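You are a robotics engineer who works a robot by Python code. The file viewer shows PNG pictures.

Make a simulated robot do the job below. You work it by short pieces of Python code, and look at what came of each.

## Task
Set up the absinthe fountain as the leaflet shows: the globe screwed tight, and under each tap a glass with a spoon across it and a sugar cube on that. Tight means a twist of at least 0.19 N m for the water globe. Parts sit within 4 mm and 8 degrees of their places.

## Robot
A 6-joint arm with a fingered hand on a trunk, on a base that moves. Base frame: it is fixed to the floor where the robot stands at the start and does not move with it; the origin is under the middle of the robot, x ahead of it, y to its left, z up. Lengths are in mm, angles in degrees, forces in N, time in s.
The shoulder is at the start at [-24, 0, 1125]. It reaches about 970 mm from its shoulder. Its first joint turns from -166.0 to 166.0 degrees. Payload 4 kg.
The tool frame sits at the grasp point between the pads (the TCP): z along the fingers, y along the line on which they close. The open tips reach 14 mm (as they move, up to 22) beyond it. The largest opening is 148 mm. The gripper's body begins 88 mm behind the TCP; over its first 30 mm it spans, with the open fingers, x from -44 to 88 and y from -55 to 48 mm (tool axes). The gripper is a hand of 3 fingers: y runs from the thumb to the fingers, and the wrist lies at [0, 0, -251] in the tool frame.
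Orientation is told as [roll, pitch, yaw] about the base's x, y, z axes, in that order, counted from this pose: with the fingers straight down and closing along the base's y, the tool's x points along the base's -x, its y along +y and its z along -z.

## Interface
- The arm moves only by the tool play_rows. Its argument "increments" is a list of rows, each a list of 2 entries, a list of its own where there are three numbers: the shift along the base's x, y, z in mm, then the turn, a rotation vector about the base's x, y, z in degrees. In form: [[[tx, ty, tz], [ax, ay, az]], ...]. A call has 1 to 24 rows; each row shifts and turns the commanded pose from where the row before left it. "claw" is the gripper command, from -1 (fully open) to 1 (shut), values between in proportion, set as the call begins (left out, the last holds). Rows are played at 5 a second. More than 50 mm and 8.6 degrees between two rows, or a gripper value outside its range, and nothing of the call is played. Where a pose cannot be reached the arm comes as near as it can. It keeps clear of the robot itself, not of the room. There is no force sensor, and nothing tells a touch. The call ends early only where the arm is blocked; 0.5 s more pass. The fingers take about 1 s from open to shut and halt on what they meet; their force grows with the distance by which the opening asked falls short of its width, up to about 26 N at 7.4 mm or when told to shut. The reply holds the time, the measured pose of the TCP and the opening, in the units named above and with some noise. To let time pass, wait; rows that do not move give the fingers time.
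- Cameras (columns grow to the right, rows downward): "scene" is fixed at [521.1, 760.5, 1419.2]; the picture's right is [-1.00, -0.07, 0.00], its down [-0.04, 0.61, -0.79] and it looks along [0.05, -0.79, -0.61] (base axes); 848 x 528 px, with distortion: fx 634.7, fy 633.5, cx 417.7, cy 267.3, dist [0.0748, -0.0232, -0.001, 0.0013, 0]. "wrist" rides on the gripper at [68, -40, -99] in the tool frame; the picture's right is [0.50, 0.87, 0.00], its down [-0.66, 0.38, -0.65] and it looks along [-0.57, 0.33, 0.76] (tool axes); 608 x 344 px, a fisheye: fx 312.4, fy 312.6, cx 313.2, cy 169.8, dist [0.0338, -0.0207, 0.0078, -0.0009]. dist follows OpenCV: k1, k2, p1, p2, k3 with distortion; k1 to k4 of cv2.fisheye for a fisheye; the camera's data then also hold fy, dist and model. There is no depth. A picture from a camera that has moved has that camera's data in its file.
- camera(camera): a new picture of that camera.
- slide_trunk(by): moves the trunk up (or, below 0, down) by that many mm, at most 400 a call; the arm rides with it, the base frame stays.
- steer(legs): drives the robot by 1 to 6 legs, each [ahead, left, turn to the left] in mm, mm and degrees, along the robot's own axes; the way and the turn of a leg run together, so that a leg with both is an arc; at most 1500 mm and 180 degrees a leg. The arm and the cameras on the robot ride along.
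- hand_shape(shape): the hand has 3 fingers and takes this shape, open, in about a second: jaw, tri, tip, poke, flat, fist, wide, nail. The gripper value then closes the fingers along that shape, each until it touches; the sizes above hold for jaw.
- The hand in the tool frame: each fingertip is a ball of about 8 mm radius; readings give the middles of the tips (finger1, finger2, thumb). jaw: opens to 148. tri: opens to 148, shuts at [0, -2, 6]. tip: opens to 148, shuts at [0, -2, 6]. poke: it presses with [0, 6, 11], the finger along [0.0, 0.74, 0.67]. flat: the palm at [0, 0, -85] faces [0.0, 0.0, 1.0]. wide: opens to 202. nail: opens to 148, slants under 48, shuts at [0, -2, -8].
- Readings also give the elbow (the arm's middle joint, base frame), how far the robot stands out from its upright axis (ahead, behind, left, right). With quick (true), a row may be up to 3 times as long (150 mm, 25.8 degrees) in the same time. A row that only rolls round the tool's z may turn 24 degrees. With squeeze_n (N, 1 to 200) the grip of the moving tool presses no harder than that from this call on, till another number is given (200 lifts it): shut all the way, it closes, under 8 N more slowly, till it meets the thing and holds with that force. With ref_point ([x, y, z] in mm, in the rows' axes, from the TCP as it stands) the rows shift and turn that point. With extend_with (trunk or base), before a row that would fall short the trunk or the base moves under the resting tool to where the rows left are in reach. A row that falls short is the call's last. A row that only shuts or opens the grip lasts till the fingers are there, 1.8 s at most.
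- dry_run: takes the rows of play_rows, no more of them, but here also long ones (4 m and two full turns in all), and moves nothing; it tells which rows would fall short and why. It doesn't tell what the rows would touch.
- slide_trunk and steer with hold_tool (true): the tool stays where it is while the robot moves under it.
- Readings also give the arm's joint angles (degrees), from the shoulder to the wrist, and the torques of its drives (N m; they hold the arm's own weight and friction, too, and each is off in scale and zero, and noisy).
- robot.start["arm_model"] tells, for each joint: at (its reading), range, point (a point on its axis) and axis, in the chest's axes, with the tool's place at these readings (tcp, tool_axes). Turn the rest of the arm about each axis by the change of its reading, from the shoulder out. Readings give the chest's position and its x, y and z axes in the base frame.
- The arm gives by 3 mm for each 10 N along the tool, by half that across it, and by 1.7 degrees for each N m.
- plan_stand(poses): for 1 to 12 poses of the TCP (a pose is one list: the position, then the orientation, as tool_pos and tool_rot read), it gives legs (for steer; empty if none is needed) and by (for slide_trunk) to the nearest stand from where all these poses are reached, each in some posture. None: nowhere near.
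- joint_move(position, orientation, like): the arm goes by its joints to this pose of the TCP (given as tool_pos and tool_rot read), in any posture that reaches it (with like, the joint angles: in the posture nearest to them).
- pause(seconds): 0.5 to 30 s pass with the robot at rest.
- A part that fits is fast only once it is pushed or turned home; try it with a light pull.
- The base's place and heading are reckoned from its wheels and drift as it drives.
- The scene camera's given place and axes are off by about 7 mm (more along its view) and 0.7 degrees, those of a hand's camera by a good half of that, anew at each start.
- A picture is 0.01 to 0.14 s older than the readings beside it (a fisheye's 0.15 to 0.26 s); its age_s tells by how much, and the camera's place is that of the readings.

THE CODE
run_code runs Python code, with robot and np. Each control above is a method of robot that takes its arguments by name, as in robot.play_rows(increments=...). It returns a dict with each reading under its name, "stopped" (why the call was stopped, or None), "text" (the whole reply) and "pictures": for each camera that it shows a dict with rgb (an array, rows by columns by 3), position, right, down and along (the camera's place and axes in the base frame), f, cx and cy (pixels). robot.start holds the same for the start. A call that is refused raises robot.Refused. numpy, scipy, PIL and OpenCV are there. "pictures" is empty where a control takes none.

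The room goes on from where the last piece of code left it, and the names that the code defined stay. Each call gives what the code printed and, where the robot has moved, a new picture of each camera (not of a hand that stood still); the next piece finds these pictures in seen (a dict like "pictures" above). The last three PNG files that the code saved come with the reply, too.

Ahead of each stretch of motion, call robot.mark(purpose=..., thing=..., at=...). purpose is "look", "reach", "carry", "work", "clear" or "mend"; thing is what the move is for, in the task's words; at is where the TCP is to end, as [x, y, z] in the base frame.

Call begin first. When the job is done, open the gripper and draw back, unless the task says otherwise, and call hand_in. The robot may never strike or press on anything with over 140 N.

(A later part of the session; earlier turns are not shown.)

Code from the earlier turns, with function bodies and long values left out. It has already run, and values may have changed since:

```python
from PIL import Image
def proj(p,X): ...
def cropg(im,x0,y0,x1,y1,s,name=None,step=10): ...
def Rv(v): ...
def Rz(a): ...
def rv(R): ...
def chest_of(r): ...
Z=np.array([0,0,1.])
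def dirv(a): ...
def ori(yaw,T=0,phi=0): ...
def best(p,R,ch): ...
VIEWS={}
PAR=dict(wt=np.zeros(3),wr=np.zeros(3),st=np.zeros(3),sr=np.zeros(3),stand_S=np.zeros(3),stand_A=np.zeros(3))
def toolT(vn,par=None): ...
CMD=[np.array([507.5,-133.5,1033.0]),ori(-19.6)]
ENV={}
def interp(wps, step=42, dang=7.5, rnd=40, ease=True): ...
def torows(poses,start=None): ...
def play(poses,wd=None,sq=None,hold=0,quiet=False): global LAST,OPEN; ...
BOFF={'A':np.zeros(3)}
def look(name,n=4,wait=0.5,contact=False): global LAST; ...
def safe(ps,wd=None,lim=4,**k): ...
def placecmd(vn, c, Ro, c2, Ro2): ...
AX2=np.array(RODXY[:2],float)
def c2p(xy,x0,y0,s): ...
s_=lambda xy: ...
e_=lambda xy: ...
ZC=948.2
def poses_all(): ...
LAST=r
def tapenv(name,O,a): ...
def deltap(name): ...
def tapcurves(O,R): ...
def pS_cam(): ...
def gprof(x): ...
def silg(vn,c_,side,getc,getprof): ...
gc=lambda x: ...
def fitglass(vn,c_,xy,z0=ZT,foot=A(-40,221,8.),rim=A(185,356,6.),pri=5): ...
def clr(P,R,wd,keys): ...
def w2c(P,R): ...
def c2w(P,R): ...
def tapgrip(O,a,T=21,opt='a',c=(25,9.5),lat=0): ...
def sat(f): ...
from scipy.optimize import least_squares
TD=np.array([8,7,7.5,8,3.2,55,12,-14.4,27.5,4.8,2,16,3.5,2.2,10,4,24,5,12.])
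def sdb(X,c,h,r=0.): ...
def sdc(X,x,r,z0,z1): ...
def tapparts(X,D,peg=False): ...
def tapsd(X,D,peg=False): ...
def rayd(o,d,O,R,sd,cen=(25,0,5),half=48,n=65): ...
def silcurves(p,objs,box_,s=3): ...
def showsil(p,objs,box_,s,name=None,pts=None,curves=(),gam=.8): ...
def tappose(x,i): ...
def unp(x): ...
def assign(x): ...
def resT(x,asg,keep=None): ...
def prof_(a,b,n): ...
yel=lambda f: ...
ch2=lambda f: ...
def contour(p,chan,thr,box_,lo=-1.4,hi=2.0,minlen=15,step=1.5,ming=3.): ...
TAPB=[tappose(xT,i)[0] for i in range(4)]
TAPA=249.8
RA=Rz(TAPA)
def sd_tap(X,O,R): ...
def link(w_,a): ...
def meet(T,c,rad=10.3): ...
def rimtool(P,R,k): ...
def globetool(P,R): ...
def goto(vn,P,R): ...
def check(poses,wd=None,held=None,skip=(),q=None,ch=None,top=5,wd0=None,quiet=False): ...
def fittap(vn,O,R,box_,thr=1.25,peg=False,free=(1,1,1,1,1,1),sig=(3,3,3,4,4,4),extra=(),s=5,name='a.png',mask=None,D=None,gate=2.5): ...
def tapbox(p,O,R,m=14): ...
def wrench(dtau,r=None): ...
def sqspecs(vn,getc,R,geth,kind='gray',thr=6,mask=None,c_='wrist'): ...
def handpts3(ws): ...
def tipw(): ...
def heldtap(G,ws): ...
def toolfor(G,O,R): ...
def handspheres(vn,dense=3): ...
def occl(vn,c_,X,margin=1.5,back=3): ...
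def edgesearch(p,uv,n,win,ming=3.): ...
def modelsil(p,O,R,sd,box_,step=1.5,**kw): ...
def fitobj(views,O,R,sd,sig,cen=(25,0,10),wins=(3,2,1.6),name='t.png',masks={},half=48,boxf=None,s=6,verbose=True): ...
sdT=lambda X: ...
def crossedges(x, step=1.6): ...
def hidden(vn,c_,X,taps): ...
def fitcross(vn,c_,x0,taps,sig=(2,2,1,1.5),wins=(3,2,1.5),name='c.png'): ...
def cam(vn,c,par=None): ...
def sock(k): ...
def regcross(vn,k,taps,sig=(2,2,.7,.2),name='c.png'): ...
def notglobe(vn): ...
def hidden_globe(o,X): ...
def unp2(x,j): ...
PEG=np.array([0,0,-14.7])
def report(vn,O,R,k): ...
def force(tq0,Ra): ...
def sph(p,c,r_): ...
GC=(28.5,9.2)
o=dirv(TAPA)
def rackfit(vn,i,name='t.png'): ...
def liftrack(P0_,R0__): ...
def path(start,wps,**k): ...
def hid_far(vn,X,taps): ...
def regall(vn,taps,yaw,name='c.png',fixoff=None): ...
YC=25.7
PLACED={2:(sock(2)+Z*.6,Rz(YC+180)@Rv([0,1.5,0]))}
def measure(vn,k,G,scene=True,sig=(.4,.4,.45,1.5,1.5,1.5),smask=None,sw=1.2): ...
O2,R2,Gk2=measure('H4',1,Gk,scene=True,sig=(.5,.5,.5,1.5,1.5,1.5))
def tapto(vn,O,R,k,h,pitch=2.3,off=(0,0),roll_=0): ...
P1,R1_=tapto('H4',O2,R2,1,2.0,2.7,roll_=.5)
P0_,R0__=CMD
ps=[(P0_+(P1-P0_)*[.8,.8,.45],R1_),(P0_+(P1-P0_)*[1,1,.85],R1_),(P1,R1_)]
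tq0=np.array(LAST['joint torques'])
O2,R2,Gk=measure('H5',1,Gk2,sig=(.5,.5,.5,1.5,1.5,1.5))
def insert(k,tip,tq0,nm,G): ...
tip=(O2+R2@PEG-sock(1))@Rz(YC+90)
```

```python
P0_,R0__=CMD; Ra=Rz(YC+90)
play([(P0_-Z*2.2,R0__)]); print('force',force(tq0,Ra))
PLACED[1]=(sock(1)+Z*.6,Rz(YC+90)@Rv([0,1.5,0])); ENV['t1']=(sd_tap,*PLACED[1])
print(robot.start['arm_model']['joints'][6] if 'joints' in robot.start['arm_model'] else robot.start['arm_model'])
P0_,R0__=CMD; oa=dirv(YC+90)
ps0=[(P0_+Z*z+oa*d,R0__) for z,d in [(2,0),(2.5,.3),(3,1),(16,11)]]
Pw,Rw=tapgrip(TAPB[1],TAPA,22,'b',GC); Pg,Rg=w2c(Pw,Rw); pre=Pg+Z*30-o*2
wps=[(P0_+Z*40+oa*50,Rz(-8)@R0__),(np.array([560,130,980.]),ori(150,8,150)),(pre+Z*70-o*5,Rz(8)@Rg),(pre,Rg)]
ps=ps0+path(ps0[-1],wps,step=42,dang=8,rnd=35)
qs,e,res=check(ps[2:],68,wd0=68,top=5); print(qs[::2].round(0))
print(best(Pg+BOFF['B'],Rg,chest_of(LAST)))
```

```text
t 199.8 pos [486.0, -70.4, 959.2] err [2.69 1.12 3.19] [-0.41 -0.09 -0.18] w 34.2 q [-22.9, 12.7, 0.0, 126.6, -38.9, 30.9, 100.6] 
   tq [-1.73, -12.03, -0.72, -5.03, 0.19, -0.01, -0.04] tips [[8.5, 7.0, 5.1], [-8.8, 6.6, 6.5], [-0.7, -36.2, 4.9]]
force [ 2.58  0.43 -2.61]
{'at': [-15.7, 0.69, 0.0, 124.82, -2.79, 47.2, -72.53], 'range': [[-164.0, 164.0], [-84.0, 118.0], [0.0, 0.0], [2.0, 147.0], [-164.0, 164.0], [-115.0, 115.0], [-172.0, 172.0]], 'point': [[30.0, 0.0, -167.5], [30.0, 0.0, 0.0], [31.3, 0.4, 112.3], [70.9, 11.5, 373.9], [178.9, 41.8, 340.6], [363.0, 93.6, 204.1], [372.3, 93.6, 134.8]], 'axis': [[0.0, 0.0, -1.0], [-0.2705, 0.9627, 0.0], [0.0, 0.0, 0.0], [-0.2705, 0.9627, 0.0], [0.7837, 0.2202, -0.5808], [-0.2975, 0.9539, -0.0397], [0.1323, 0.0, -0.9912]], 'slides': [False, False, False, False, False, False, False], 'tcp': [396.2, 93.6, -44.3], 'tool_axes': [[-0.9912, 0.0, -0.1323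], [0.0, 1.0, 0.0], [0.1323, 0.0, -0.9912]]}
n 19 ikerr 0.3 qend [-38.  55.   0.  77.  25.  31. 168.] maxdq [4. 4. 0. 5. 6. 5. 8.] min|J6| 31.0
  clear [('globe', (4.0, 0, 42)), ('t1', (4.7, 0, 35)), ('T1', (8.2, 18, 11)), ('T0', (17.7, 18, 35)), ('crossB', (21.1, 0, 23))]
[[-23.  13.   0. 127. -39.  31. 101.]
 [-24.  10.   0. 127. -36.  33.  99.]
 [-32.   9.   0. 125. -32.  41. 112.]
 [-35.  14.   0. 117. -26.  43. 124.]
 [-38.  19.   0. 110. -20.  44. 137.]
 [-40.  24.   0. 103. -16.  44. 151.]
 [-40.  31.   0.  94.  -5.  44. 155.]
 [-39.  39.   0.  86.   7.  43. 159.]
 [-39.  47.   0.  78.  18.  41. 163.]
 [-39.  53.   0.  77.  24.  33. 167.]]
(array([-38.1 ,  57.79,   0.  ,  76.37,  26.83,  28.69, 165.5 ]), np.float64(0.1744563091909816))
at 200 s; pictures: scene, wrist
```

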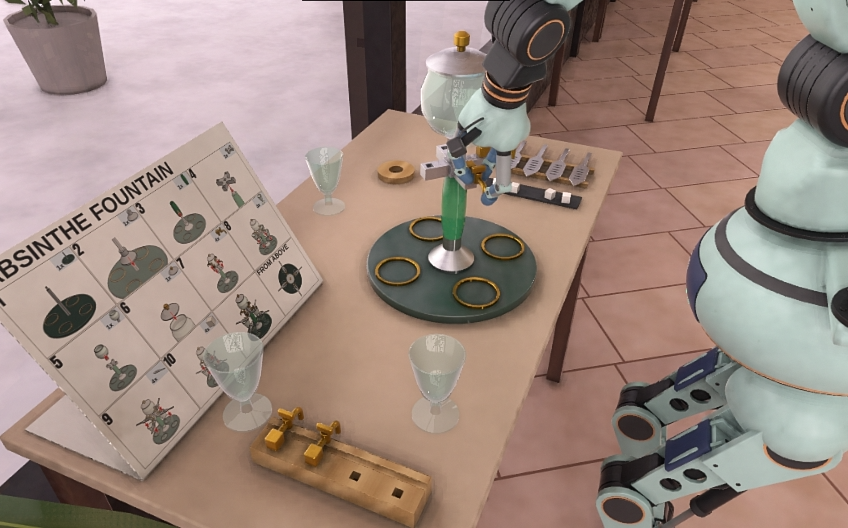

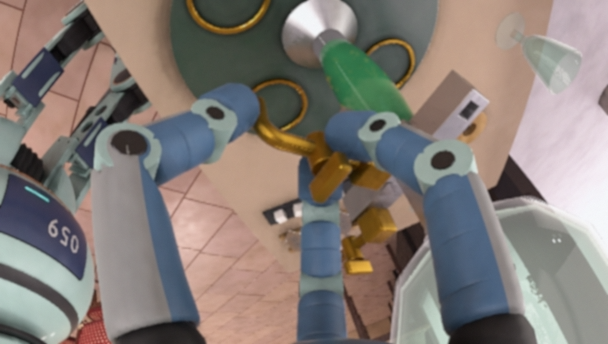

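```python
qs=safe(ps[3:],68,lim=7,wd0=68,top=4)
print(robot.dry_run(increments=torows(ps))['text'])
robot.mark(purpose='clear',thing='tap',at=[float(x) for x in ps[4][0]])
r=play(ps[:5],wd=68,quiet=True)
robot.mark(purpose='reach',thing='tap',at=[float(x) for x in Pg])
r=play(ps[5:],wd=66)
v=look('I1',n=5)
Ot,Rt_,c=rackfit('I1',1)
```

```text
n 18 ikerr 0.3 qend [-38.  55.   0.  77.  25.  31. 168.] maxdq [4. 4. 0. 5. 6. 5. 8.] min|J6| 31.0
  clear [('T1', (8.2, 17, 11)), ('t1', (15.1, 0, 35)), ('T0', (17.7, 17, 35)), ('globe', (18.3, 0, 42))]
every row is in reach
fingertips at the last pose, as now bent (base frame): [[662.0, 260.0, 806.0], [659.0, 276.0, 810.0], [703.0, 273.0, 816.0]]
t 205.0 pos [665.4, 267.3, 814.7] err [1.79 1.51 2.57] [ 0.17  0.54 -0.06] w 65.2 q [-38.4, 54.7, 0.0, 76.8, 24.9, 31.5, 168.2] 
   tq [-2.03, -23.65, -0.5, -6.68, 0.27, -0.15, -0.16] tips [[34.8, 20.9, 5.9], [-35.1, 21.1, 5.8], [0.1, -40.8, 6.5]]
I1 P [665.86 266.56 814.22] read-Pm [-0.56  0.6   0.47] Pm-cmd-b [0.35 0.82 0.7 ] rot-cmd [ 0.19  0.49 -0.01] w 65.2
dx [-1.23 -3.15 -1.64 -0.2  -0.09 -0.49] +- [0.19 0.18 0.26 0.23 0.16 0.15] n [198] med [0.25]
centre in tap frame [27.13  3.03 41.33] tips [[64.8, 2.6, 26.2], [9.1, -32.9, 49.2], [7.8, 38.3, 48.3]]
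at 205 s; pictures: scene, wrist, t.png
```

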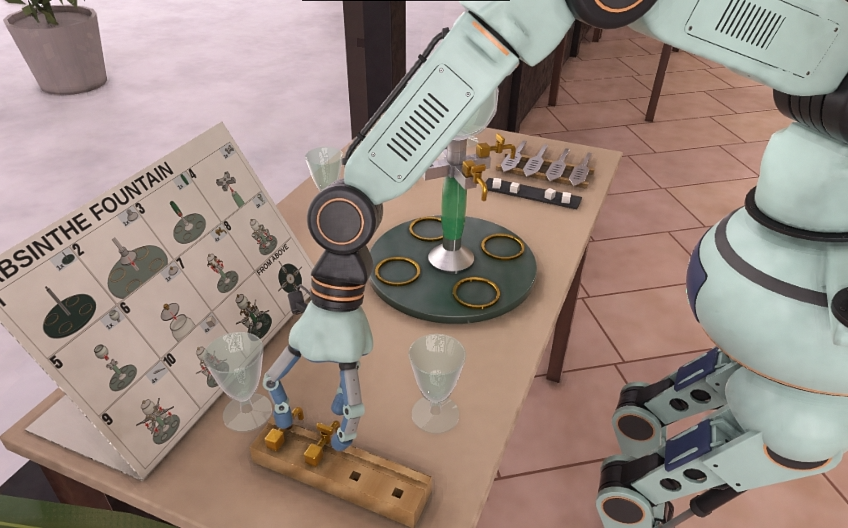

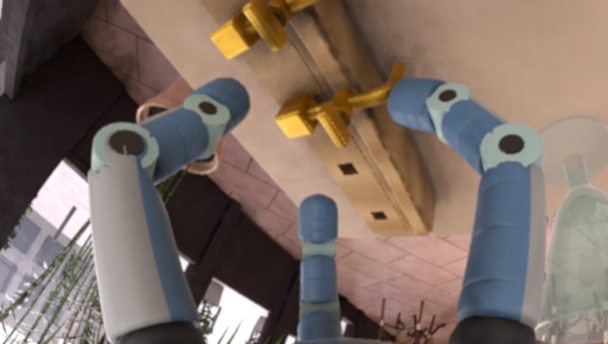

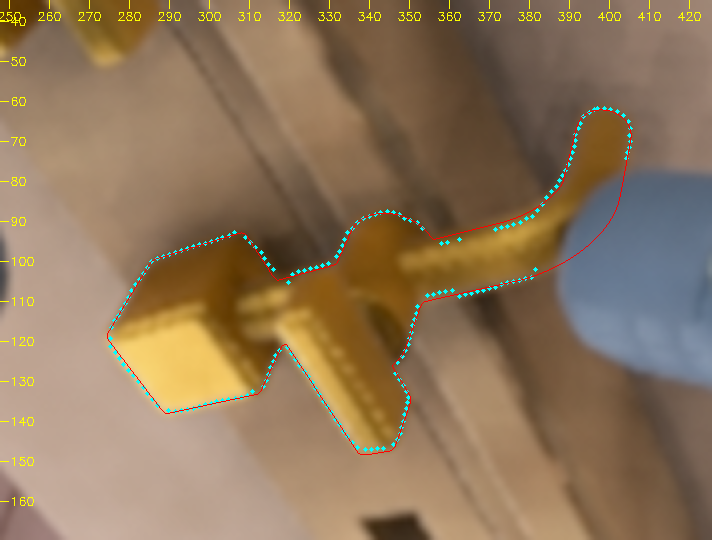

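```python
d=RA@(np.array([29.4,.4,9.4])-c); P0_,R0__=CMD
ps=[(P0_+d*[k,k,z],R0__) for k,z in ((.8,.22),(1,.55),(1,.85),(1,1))]
r=play(ps); tq0=np.array(VIEWS['I1']['last']['joint torques']); print(force(tq0,RA))
v=look('I2',n=3,wait=0); Ot,Rt_,c=rackfit('I2',1)
if abs(c[0]-29.2)<1.3 and abs(c[1]-.7)<1.6 and abs(c[2]-9.4)<1.3:
    r=play([],wd=0,sq=18,hold=1); print(force(tq0,RA))
    v=look('I3',n=3,wait=0,contact=True); Ot,Rt_,c=rackfit('I3',1,'t2.png')
```

```text
t 206.7 pos [662.6, 265.7, 781.6] err [2.24 1.13 1.4 ] [0.17 0.54 0.04] w 64.9 q [-38.1, 58.0, 0.0, 76.2, 27.0, 29.2, 165.5] 
   tq [-2.29, -23.91, -0.15, -6.62, 0.36, -0.1, -0.12] tips [[34.8, 20.9, 5.9], [-35.1, 21.1, 5.8], [0.1, -40.8, 6.5]]
[ 0.02 -0.98  0.35]
I2 P [662.54 264.98 781.96] read-Pm [-0.01  0.63 -0.42] Pm-cmd-b [0.25 0.3  0.23] rot-cmd [0.19 0.55 0.02] w 64.9
dx [-1.19 -3.05 -1.56 -0.28 -0.08 -0.23] +- [0.18 0.17 0.18 0.21 0.15 0.15] n [215] med [0.22]
centre in tap frame [29.7   0.48  8.98] tips [[67.4, -0.1, -6.2], [11.5, -35.4, 16.8], [10.5, 35.8, 16.0]]
t 208.8 pos [663.3, 266.4, 784.5] err [2.94 1.83 4.3 ] [ 0.2   0.35 -0.02] w 18.8 q [-38.1, 57.8, 0.0, 76.3, 27.1, 29.1, 165.5] 
   tq [-1.91, -21.25, -0.31, -5.43, 0.05, 0.24, -0.13] tips [[34.9, 19.8, 5.1], [-11.0, 6.4, 7.5], [-0.6, -10.8, 7.1]]
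[ 0.7  -1.21 -2.97]
I3 P [663.23 265.56 784.26] read-Pm [0.07 0.84 0.24] Pm-cmd-b [0.86 0.8  2.46] rot-cmd [0.22 0.43 0.  ] w 18.8
dx [ 3.63  3.92  3.7  -0.11 -0.16 -0.17] +- [0.35 0.34 0.38 0.29 0.28 0.35] n [82] med [0.51]
centre in tap frame [24.1  -6.06  6.02] tips [[61.6, -5.7, -8.3], [17.7, -17.1, 7.1], [18.2, 3.0, 7.2]]
at 209 s; pictures: scene, wrist, t.png, t2.png
```

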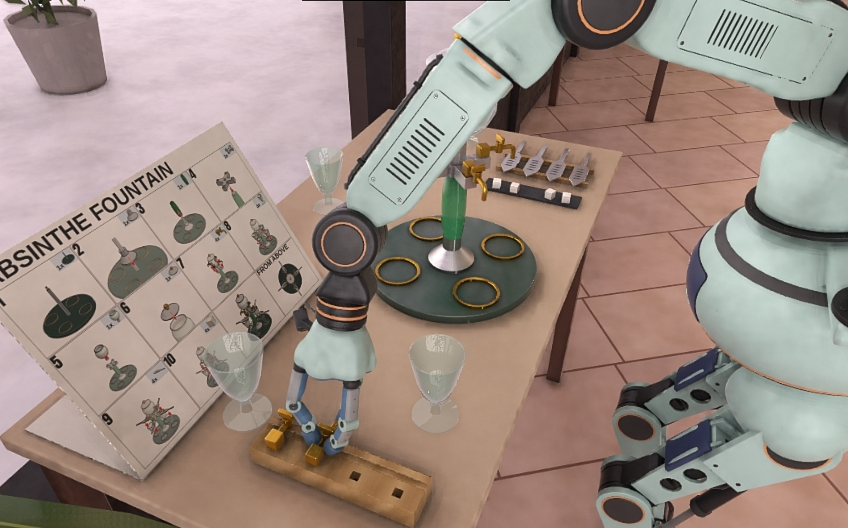

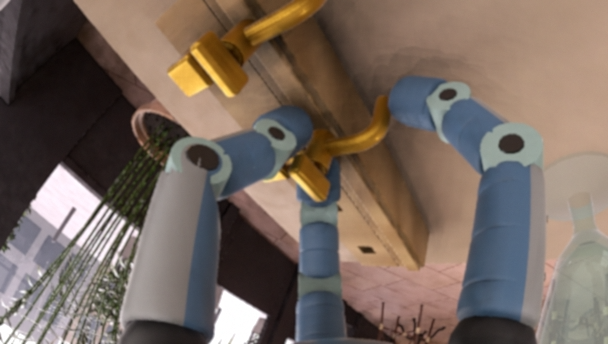

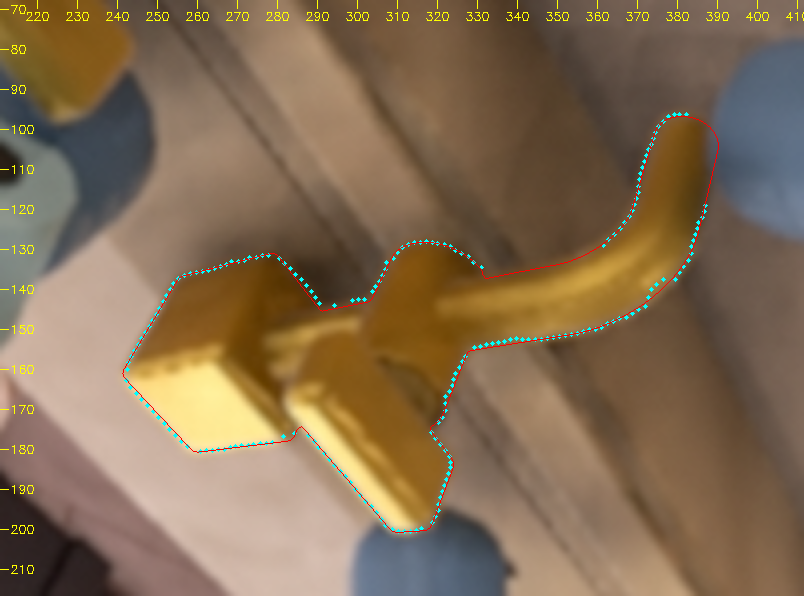

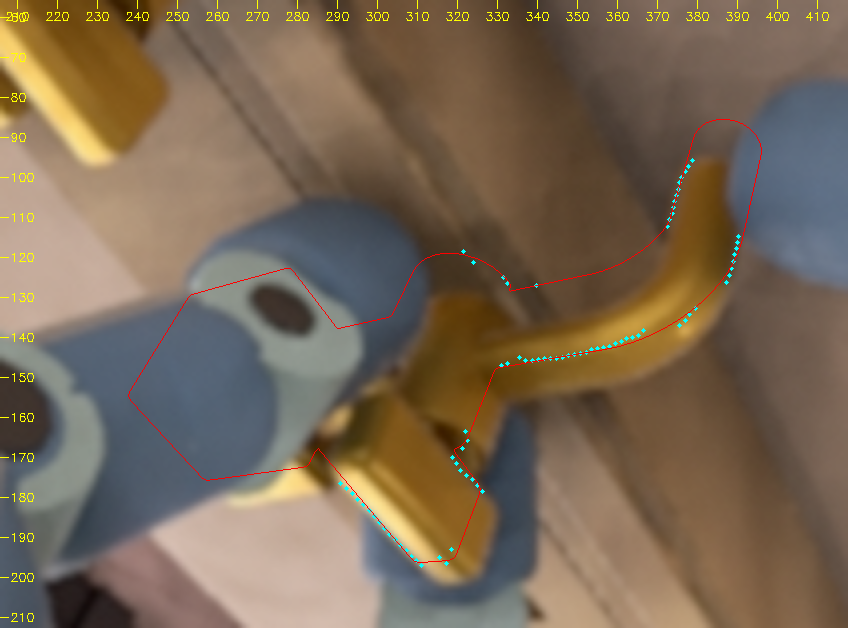

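```python
Ob,Rb=fitobj([('I2','wrist',.7)],TAPB[1]+RA@[-1.2,-3,-1.5],RA,lambda X:tapsd(X,TD),(2,2,2,.3,.3,.4),wins=(2.6,1.8),name=None)
Ob,Rb=fitobj([('I3','wrist',.7)],Ob+[.7,.6,1.5],Rb,lambda X:tapsd(X,TD),(1.5,1.5,1.5,1,1,1),wins=(3,2.2,1.8),name='t.png')
P,R=toolT('I3'); print((P+R[:,2]*6-Ob)@Rb,rv(RA.T@Rb),((np.array(LAST['fingertips'])@R.T+P-Ob)@Rb).round(1))
cropg(VIEWS['I3']['scene']['rgb'],260,380,380,490,9,'b.png')
```

```text
dx [-0.07 -0.12 -0.14 -0.26 -0.08 -0.26] +- [0.18 0.17 0.18 0.21 0.15 0.15] n [215] med [0.24]
dx [ 1.18 -1.6   0.3   2.86  0.93  0.47] +- [0.26 0.28 0.31 0.47 0.36 0.39] n [113] med [0.23]
[28.64  2.1   9.51] [2.6  0.84 0.21] [[66.4  1.5 -4.2]
 [22.2 -8.9 11. ]
 [22.8 11.2 10.1]]
at 209 s; pictures: t.png, b.png
```

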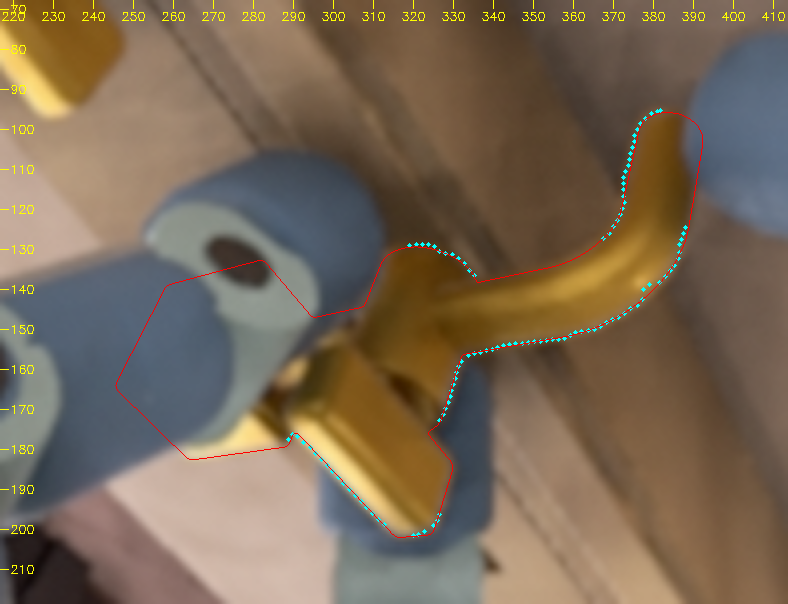

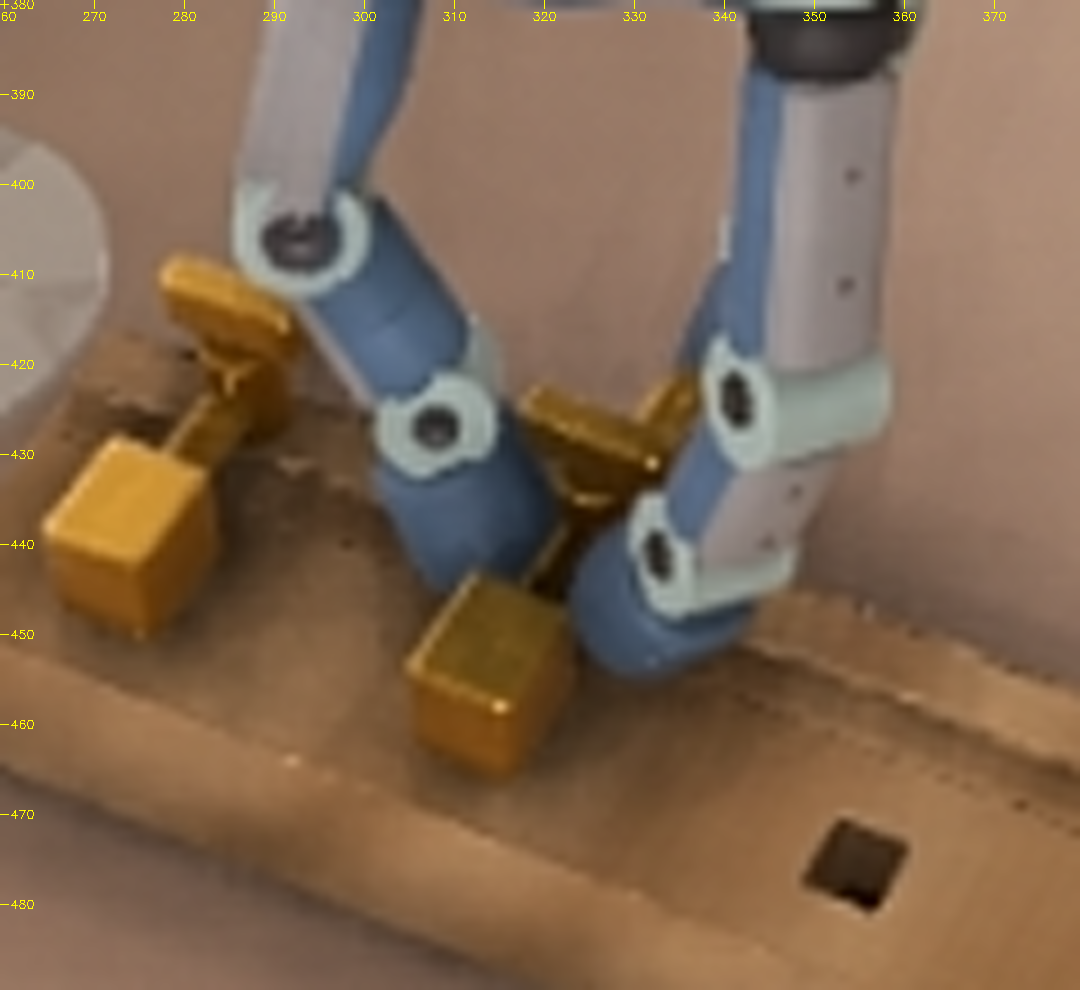

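```python
P0_,R0__=CMD; P,R=toolT('I3'); Gb=(R.T@(Ob-P),R.T@Rb)
ps0=liftrack(P0_,R0__)
robot.mark(purpose='carry',thing='tap',at=[float(x) for x in sock(0)+dirv(YC)*30+Z*14])
r=play(ps0); ENV.pop('T1')
v=look('I4',n=6,wait=0); P,R=toolT('I4')
Ob,Rb=fitobj([('I4','wrist',.7)],P+R@Gb[0],R@Gb[1],sdT,(.8,.8,.8,3,3,3),cen=(24,0,10),wins=(4,2.6,1.8),name='t.png')
print((P+R[:,2]*6-Ob)@Rb,rv(RA.T@Rb),((np.array(LAST['fingertips'])@R.T+P-Ob)@Rb).round(1))
showsil(cam('I4','scene'),[(Ob,Rb,sdT,{})],(270,380,370,490),9,'b.png');
```

```text
t 210.3 pos [667.1, 273.7, 827.8] err [3.98 1.62 1.6 ] [0.09 0.42 0.01] w 14.8 q [-39.0, 53.6, 0.0, 76.4, 23.6, 32.5, 170.2] 
   tq [-2.16, -24.25, -0.22, -7.34, 0.3, -0.05, -0.09] tips [[18.3, 12.0, 2.3], [-11.2, 8.3, 6.0], [-0.3, -4.9, 3.4]]
I4 P [666.34 273.04 828.04] read-Pm [ 0.24  0.33 -0.34] Pm-cmd-b [1.73 1.09 0.34] rot-cmd [0.13 0.44 0.02] w 14.8
dx [-0.46  0.32 -0.08 -1.53 -0.49  0.02] +- [0.44 0.51 0.39 1.64 1.24 1.44] n [34] med [0.3]
[29.1   1.79  9.6 ] [1.09 0.27 0.26] [[ 50.8   0.3   5. ]
 [ 23.9 -10.9  12. ]
 [ 27.6   6.   12.9]]
at 210 s; pictures: scene, wrist, t.png, b.png
```

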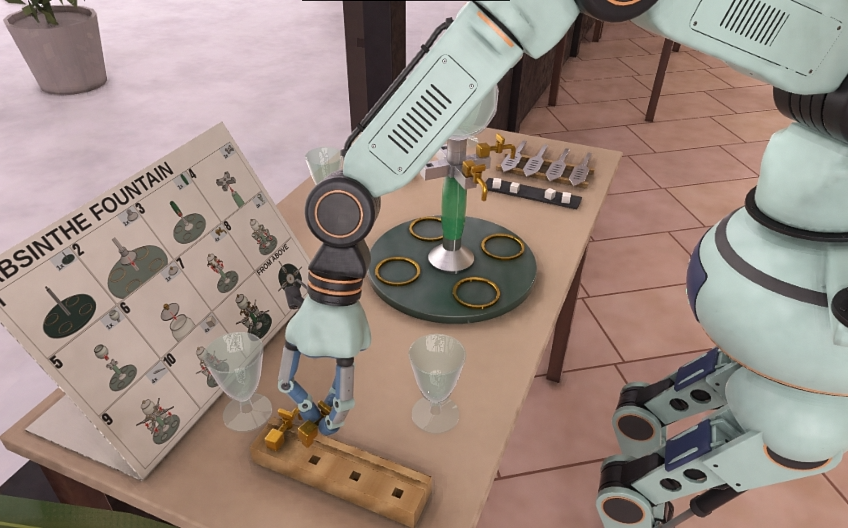

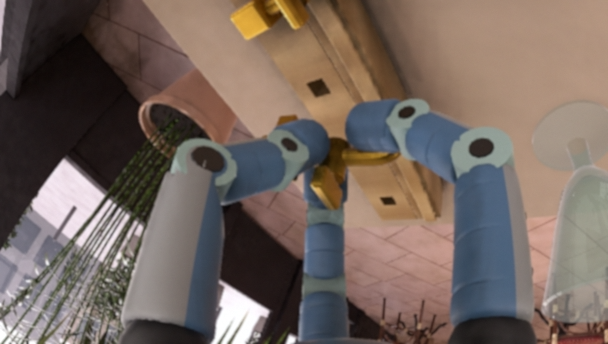

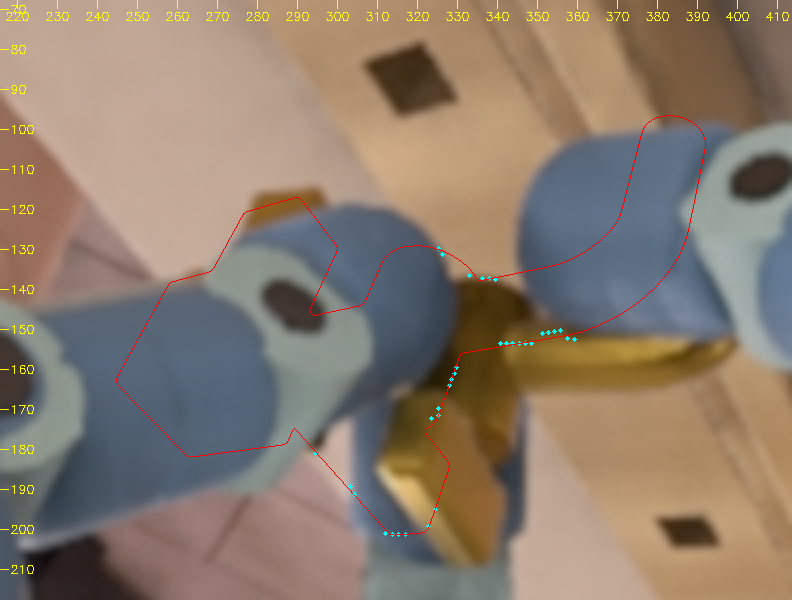

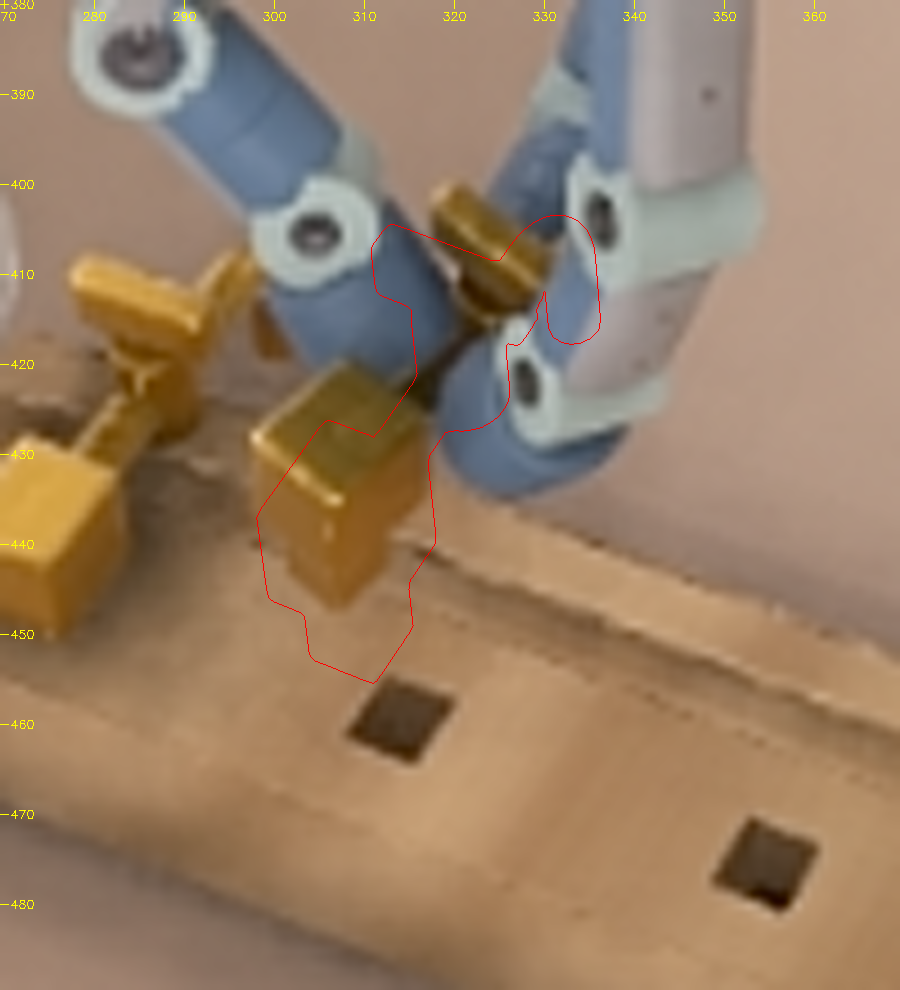

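```python
pW=cam('I4','wrist'); pS4=cam('I4','scene')
im1=cropg(np.clip((pW['f32']/255)**.75*255,0,255).astype(np.uint8),265,100,415,220,7); im2=cropg(np.clip((pS4['f32']/255)**.75*255,0,255).astype(np.uint8),290,390,355,452,13)
H=max(im1.shape[0],im2.shape[0]); Image.fromarray(np.hstack([np.pad(i,((0,H-i.shape[0]),(0,0),(0,0))) for i in (im1,im2)])).save('a.png')
```

```text
at 210 s; pictures: a.png
```

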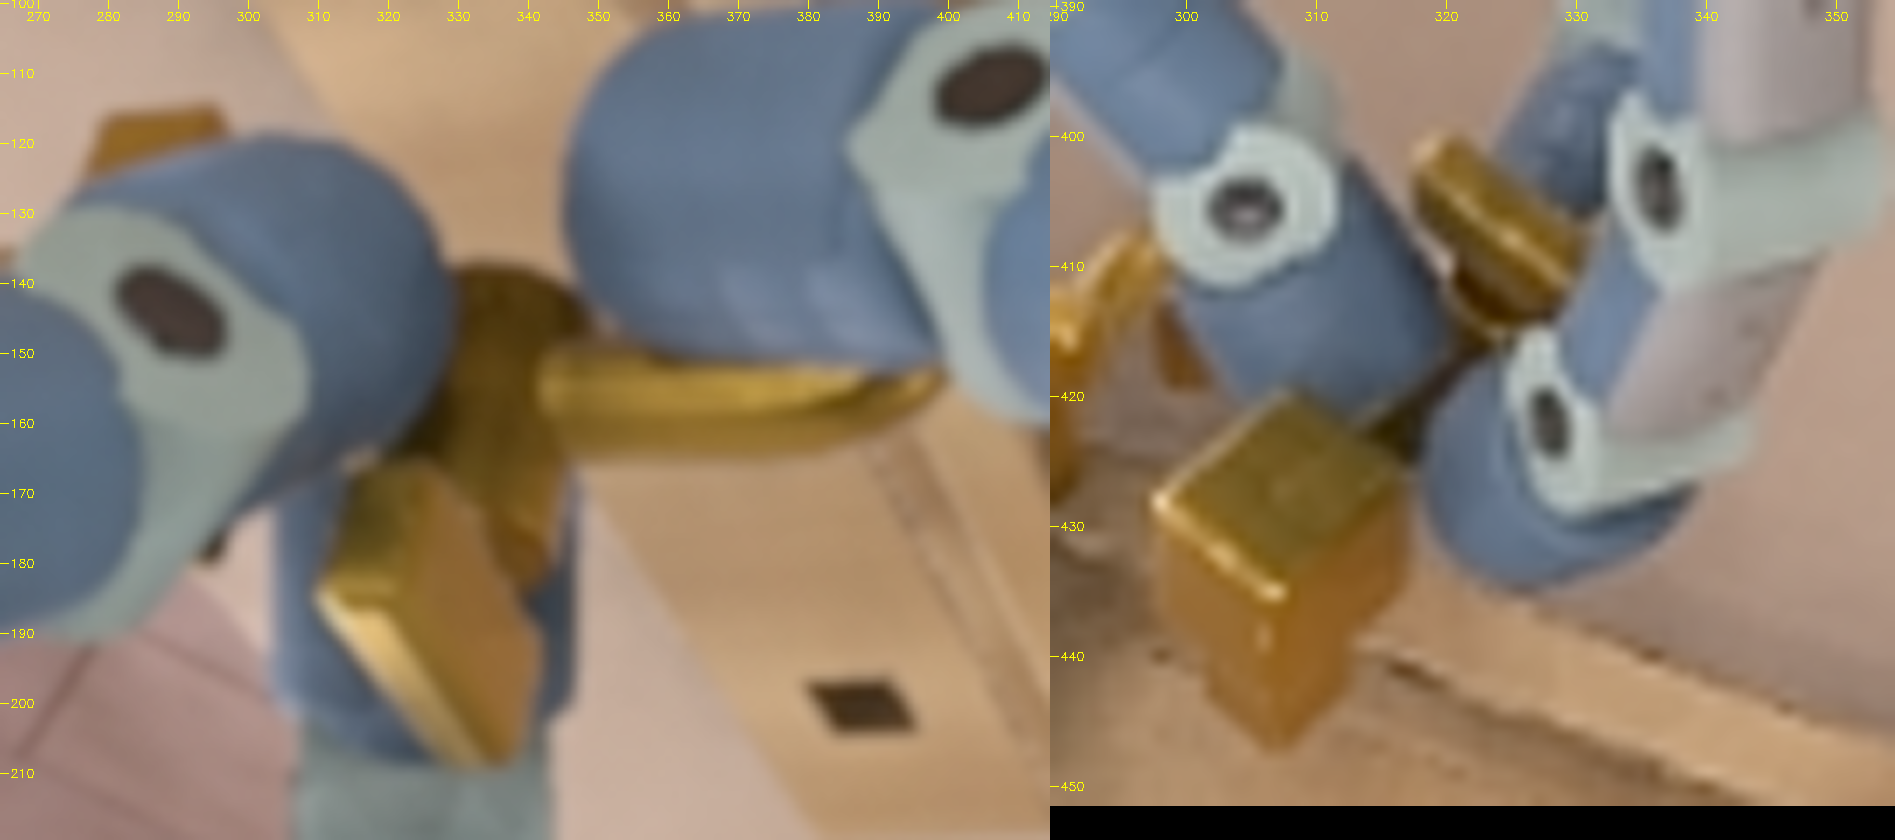

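```python
def pnp(obs,O,R,sig=(8,8,8,20,20,30)):
    sg=np.array(sig,float); cen=np.array([24,0,10.])
    def pose(x): R2=R@Rv(x[3:]); return O+R@(x[:3]+cen)-R2@cen,R2
    f_=lambda x:np.concatenate([(proj(p,pose(x)[0]+pose(x)[1]@np.array(X,float))[0]-uv)*w for p,X,uv,w in obs]+[x/sg])
    s=least_squares(f_,np.zeros(6)); print(s.x,f_(s.x)[:-6].round(1)); return pose(s.x)
VIEWS['I4']['soff']=RA@np.array([-.3,-2.0,-.4]); pS4=cam('I4','scene')
obs=[(pS4,(-8,7.3,17),(297.8,428.2),1),(pS4,(-8,-7.3,17),(306.5,435),1),(pS4,(8,7.3,17),(307.8,419.5),1),(pS4,(8,-7.3,17),(317.5,426),.7),(pS4,(-5,-5,-14.7),(307,447.5),1),(pS4,(28,10.3,29),(319.5,401.3),1),
     (pW,(28,10.3,29),(316,185),.7),(pW,(28,-10.3,29),(331,208),.7),(pW,(-5,5,-14.7),(279,116),1),(pW,(5,5,-14.7),(296,114),1),(pW,(34,0,9.3),(343,156),.4)]
Ob2,Rb2=pnp(obs,Ob,Rb)
Ob2,Rb2=fitobj([('I4','wrist',.7),('I4','scene',.7)],Ob2,Rb2,sdT,(1,1,1,2,2,2),cen=(24,0,10),wins=(3,2.2,1.8),name='t.png')
P,R=toolT('I4'); print('centre',(P+R[:,2]*6-Ob2)@Rb2,'rot',rv(RA.T@Rb2),'tips',((np.array(LAST['fingertips'])@R.T+P-Ob2)@Rb2).round(1).tolist())
ax=-R[:,2]@Rb2; print('hand axis in tap frame',ax,np.degrees(np.arccos(ax[2])),np.degrees(np.arctan2(ax[1],ax[0])))
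Gb=(R.T@(Ob2-P),R.T@Rb2)
for pitch in (0,3):
  for dz in (15,8,4,.7):
    Pq,Rq=toolfor(Gb,sock(0)+Z*dz,Rz(YC)@Rv([0,pitch,0])); H=handpts3(tipw()); X=H[:,:3]@Rq.T+Pq; d=ENV['globe'][0](X,*ENV['globe'][1:])-H[:,3]; print(pitch,dz,d.min().round(1),d.argmin(),globetool(Pq,Rq))
```

```text
[  5.11  -4.36   1.44   4.96   1.96 -14.14] [ 0.6 -0.6  1.1 -0.1  0.9 -0.4  0.2  0.1  0.7  1.7 -0.1 -0.5 -0.6 -1.  -0.3  1.4 -0.9 -0.9 -0.3 -0.4  1.4  0.8]
dx [ 0.24  0.37 -0.03  4.08  0.12  1.09] +- [0.11 0.16 0.15 0.53 0.32 0.31] n [110, 62] med [0.28, 0.33]
centre [22.44  5.26  7.27] rot [ 10.1    1.95 -12.87] tips [[44.1, 8.1, 3.1], [20.1, -7.8, 11.6], [19.9, 9.4, 9.9]]
hand axis in tap frame [0.31 0.25 0.92] 23.601466208389304 38.44900009379384
0 15 8.0 15 (array([-49.6, -21. , -85.5]), np.float64(53.9))
0 8 5.4 50 (array([-41.2, -18.3, -80.5]), np.float64(45.0))
0 4 3.9 50 (array([-42.8, -18.3, -84.2]), np.float64(46.5))
0 0.7 2.6 50 (array([-44.1, -18.4, -87.2]), np.float64(47.8))
3 15 11.3 16 (array([-53.6, -24.8, -83.7]), np.float64(59.1))
3 8 10.2 50 (array([-42.2, -30.1, -80. ]), np.float64(51.8))
3 4 8.6 50 (array([-46.8, -22. , -82.7]), np.float64(51.7))
3 0.7 7.7 50 (array([-48.2, -22.2, -85.7]), np.float64(53.1))
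at 210 s; pictures: t.png
```

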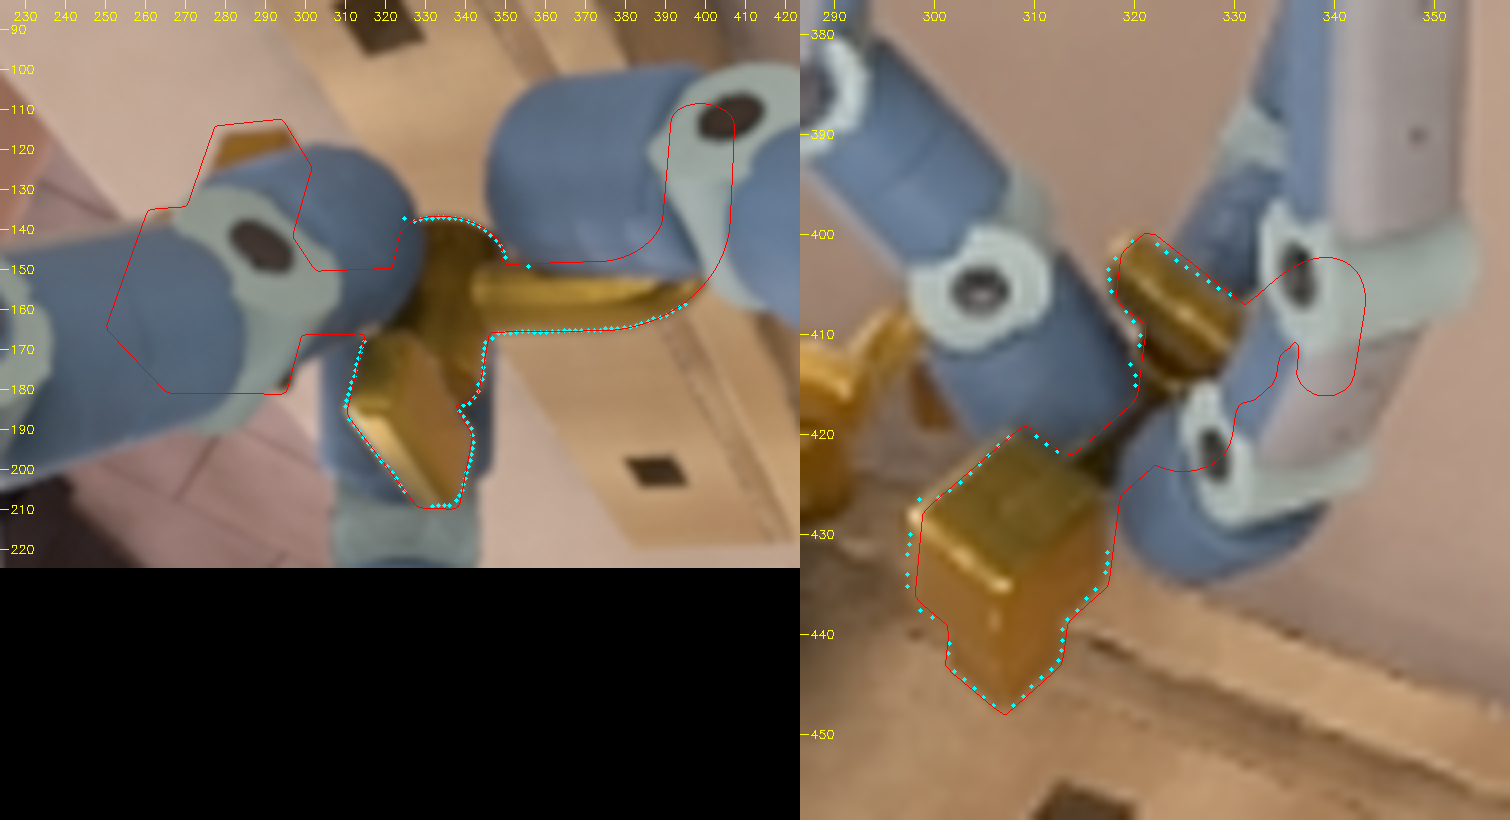

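```python
import re
VIS={}
_occl=occl
def occl(vn,c_,X,margin=1.5,back=3):
    o_=_occl(vn,c_,X,margin,back)
    if (vn,c_) in VIS: o_&=~VIS[(vn,c_)](proj(cam(vn,c_),X))
    return o_
pegvis=lambda uv:(uv[:,1]<121-(uv[:,0]-278)*.2)&(uv[:,0]>270)&(uv[:,0]<300)
VIS[('I4','wrist')]=pegvis
VIEWS['I4']['soff']=RA@np.array([-.3,-1.3,-.4])
O_,R_=pnp([(cam('I4','scene') if p is pS4 else p,X,uv,w) for p,X,uv,w in obs],Ob,Rb)
Ob2,Rb2=fitobj([('I4','wrist',.7),('I4','scene',.5)],O_,R_,sdT,(1,1,1,2,2,2),cen=(24,0,10),wins=(3,2.2,1.8),name='t.png')
P,R=toolT('I4'); print('centre',(P+R[:,2]*6-Ob2)@Rb2,'rot',rv(RA.T@Rb2))
Gb=(R.T@(Ob2-P),R.T@Rb2)
P0_,R0__=CMD; k=0; a=YC; oa=dirv(a); hl=heldtap(Gb,tipw())
Pw,Rw=toolfor(Gb,sock(k)+Z*27+oa*4,Rz(a)@Rv([0,2,0])); Pp,Rp=w2c(Pw,Rw); print(np.degrees(np.arccos(-Rw[2,2])),np.degrees(rv(Rp@R0__.T))*np.pi/180)
wps=[(P0_+Z*75-o*3,Rz(10)@R0__),(np.array([660,130,975.]),Rz(70)@R0__),(Pp+oa*60+[0,25,6],Rz(-14)@Rp),(Pp+oa*25,Rp),(Pp,Rp)]
ps=interp(wps,step=40,dang=8,rnd=40)
qs,e,res=check(ps,5,held=hl,wd0=5,top=7); print(qs[::2].round(0))
```

```text
[  5.16  -4.18   1.6    4.49   2.02 -14.56] [ 0.8 -0.7  1.3 -0.2  1.2 -0.4  0.4  0.1  1.1  1.7  0.3 -0.5 -0.7 -1.2 -0.7  1.5 -1.1 -1.1 -0.3 -0.4  1.3  0.8]
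dx [ 0.32 -0.1  -0.09  2.1   0.58  2.15] +- [0.13 0.27 0.22 0.42 0.23 0.31] n [125, 43] med [0.21, 0.61]
centre [22.46  5.66  7.38] rot [  7.74   2.64 -12.17]
23.462312777577427 [ -8.57   6.48 147.93]
n 21 ikerr 0.0 qend [-20.  33.   0.  85. -23.  70.  36.] maxdq [2. 5. 0. 9. 4. 7. 9.] min|J6| 32.0
  clear [('globe', (8.6, 20, 71)), ('crossA', (14.0, 20, 78)), ('lid', (15.4, 20, 50)), ('crossB', (36.4, 20, 77)), ('rod', (38.8, 20, 68)), ('col', (43.6, 20, 76)), ('t1', (45.7, 20, 70))]
[[-39.  54.   0.  76.  24.  32. 170.]
 [-39.  49.   0.  75.  22.  41. 165.]
 [-36.  48.   0.  71.  22.  53. 150.]
 [-32.  48.   0.  65.  20.  64. 134.]
 [-30.  50.   0.  58.  17.  75. 120.]
 [-28.  52.   0.  51.  13.  86. 105.]
 [-27.  53.   0.  48.   6.  92.  91.]
 [-26.  52.   0.  49.  -2.  94.  75.]
 [-25.  49.   0.  54. -10.  91.  61.]
 [-24.  44.   0.  63. -17.  85.  47.]
 [-21.  35.   0.  81. -23.  72.  35.]]
at 210 s; pictures: t.png
```

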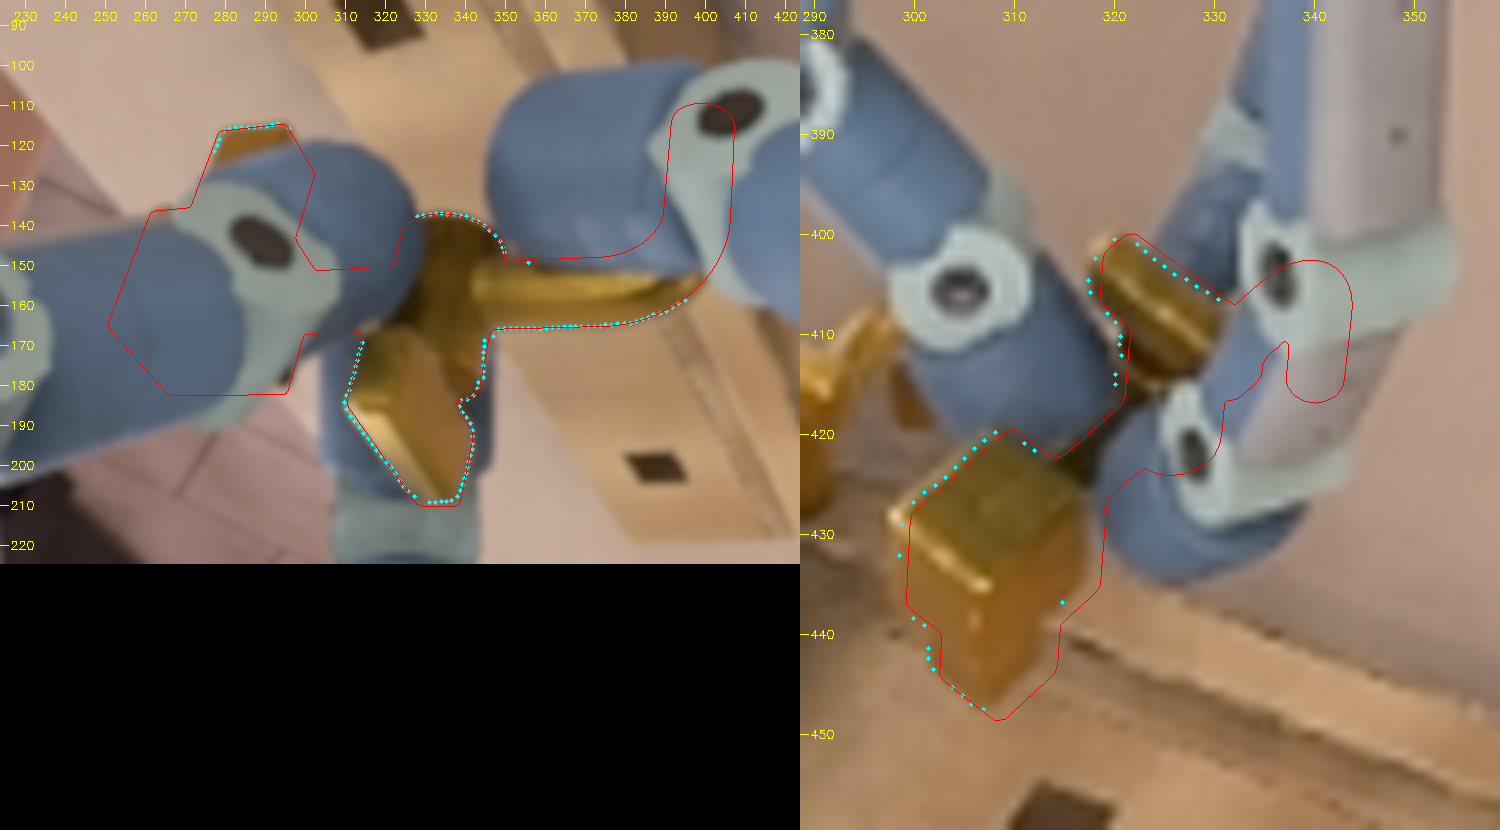

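```python
print({k_:v_[0] for k_,v_ in res.items() if k_ in('leaflet','glassD','glassC','T0')})
r=play(ps)
v=look('I5',n=8); print(LAST['fingertips']); VIS[('I5','wrist')]=pegvis
O2,R2,Gk=measure('I5',0,Gb,sig=(1,1,1,2.5,2.5,2.5))
```

```text
{'glassC': 67.4, 'glassD': 64.3, 'leaflet': 162.2, 'T0': 50.2}
t 215.0 pos [584.0, -102.9, 988.8] err [ 4.22 -0.06  3.1 ] [-0.1  -0.28 -0.02] w 17.0 q [-20.3, 33.0, 0.0, 85.1, -23.4, 69.8, 35.6] 
   tq [-1.55, -20.06, -0.23, -7.68, -0.19, 0.52, -0.06] tips [[22.4, 14.8, 4.3], [-12.0, 5.7, 5.4], [-0.2, -7.1, 3.7]]
I5 P [ 583.08 -102.59  988.34] read-Pm [ 0.57 -0.12 -0.09] Pm-cmd-b [1.85 0.06 1.49] rot-cmd [-0.01 -0.34 -0.16] w 18.1
[[25.2, 16.3, 5.8], [-12.0, 5.7, 5.4], [-0.2, -7.1, 3.7]]
I5 e [0.99 0.19 0.38 0.03 0.11 0.06] was [0. 0. 0.] +- [0.23 0.34 0.31] 67 63 [0.33, 0.11]
dx [-0.22 -0.47 -0.69 -1.88  1.25 -2.75] +- [0.37 0.58 0.41 1.29 0.42 0.87] n [48, 10] med [0.46, 0.27]
grip [22.42  6.13  8.24] lean 23.3 rot [-2.01  3.02 -2.82] peg tip [ 5.   -0.88 13.51] origin [ 5.78 -0.39 28.18]
at 215 s; pictures: scene, wrist, c.png, t.png
```

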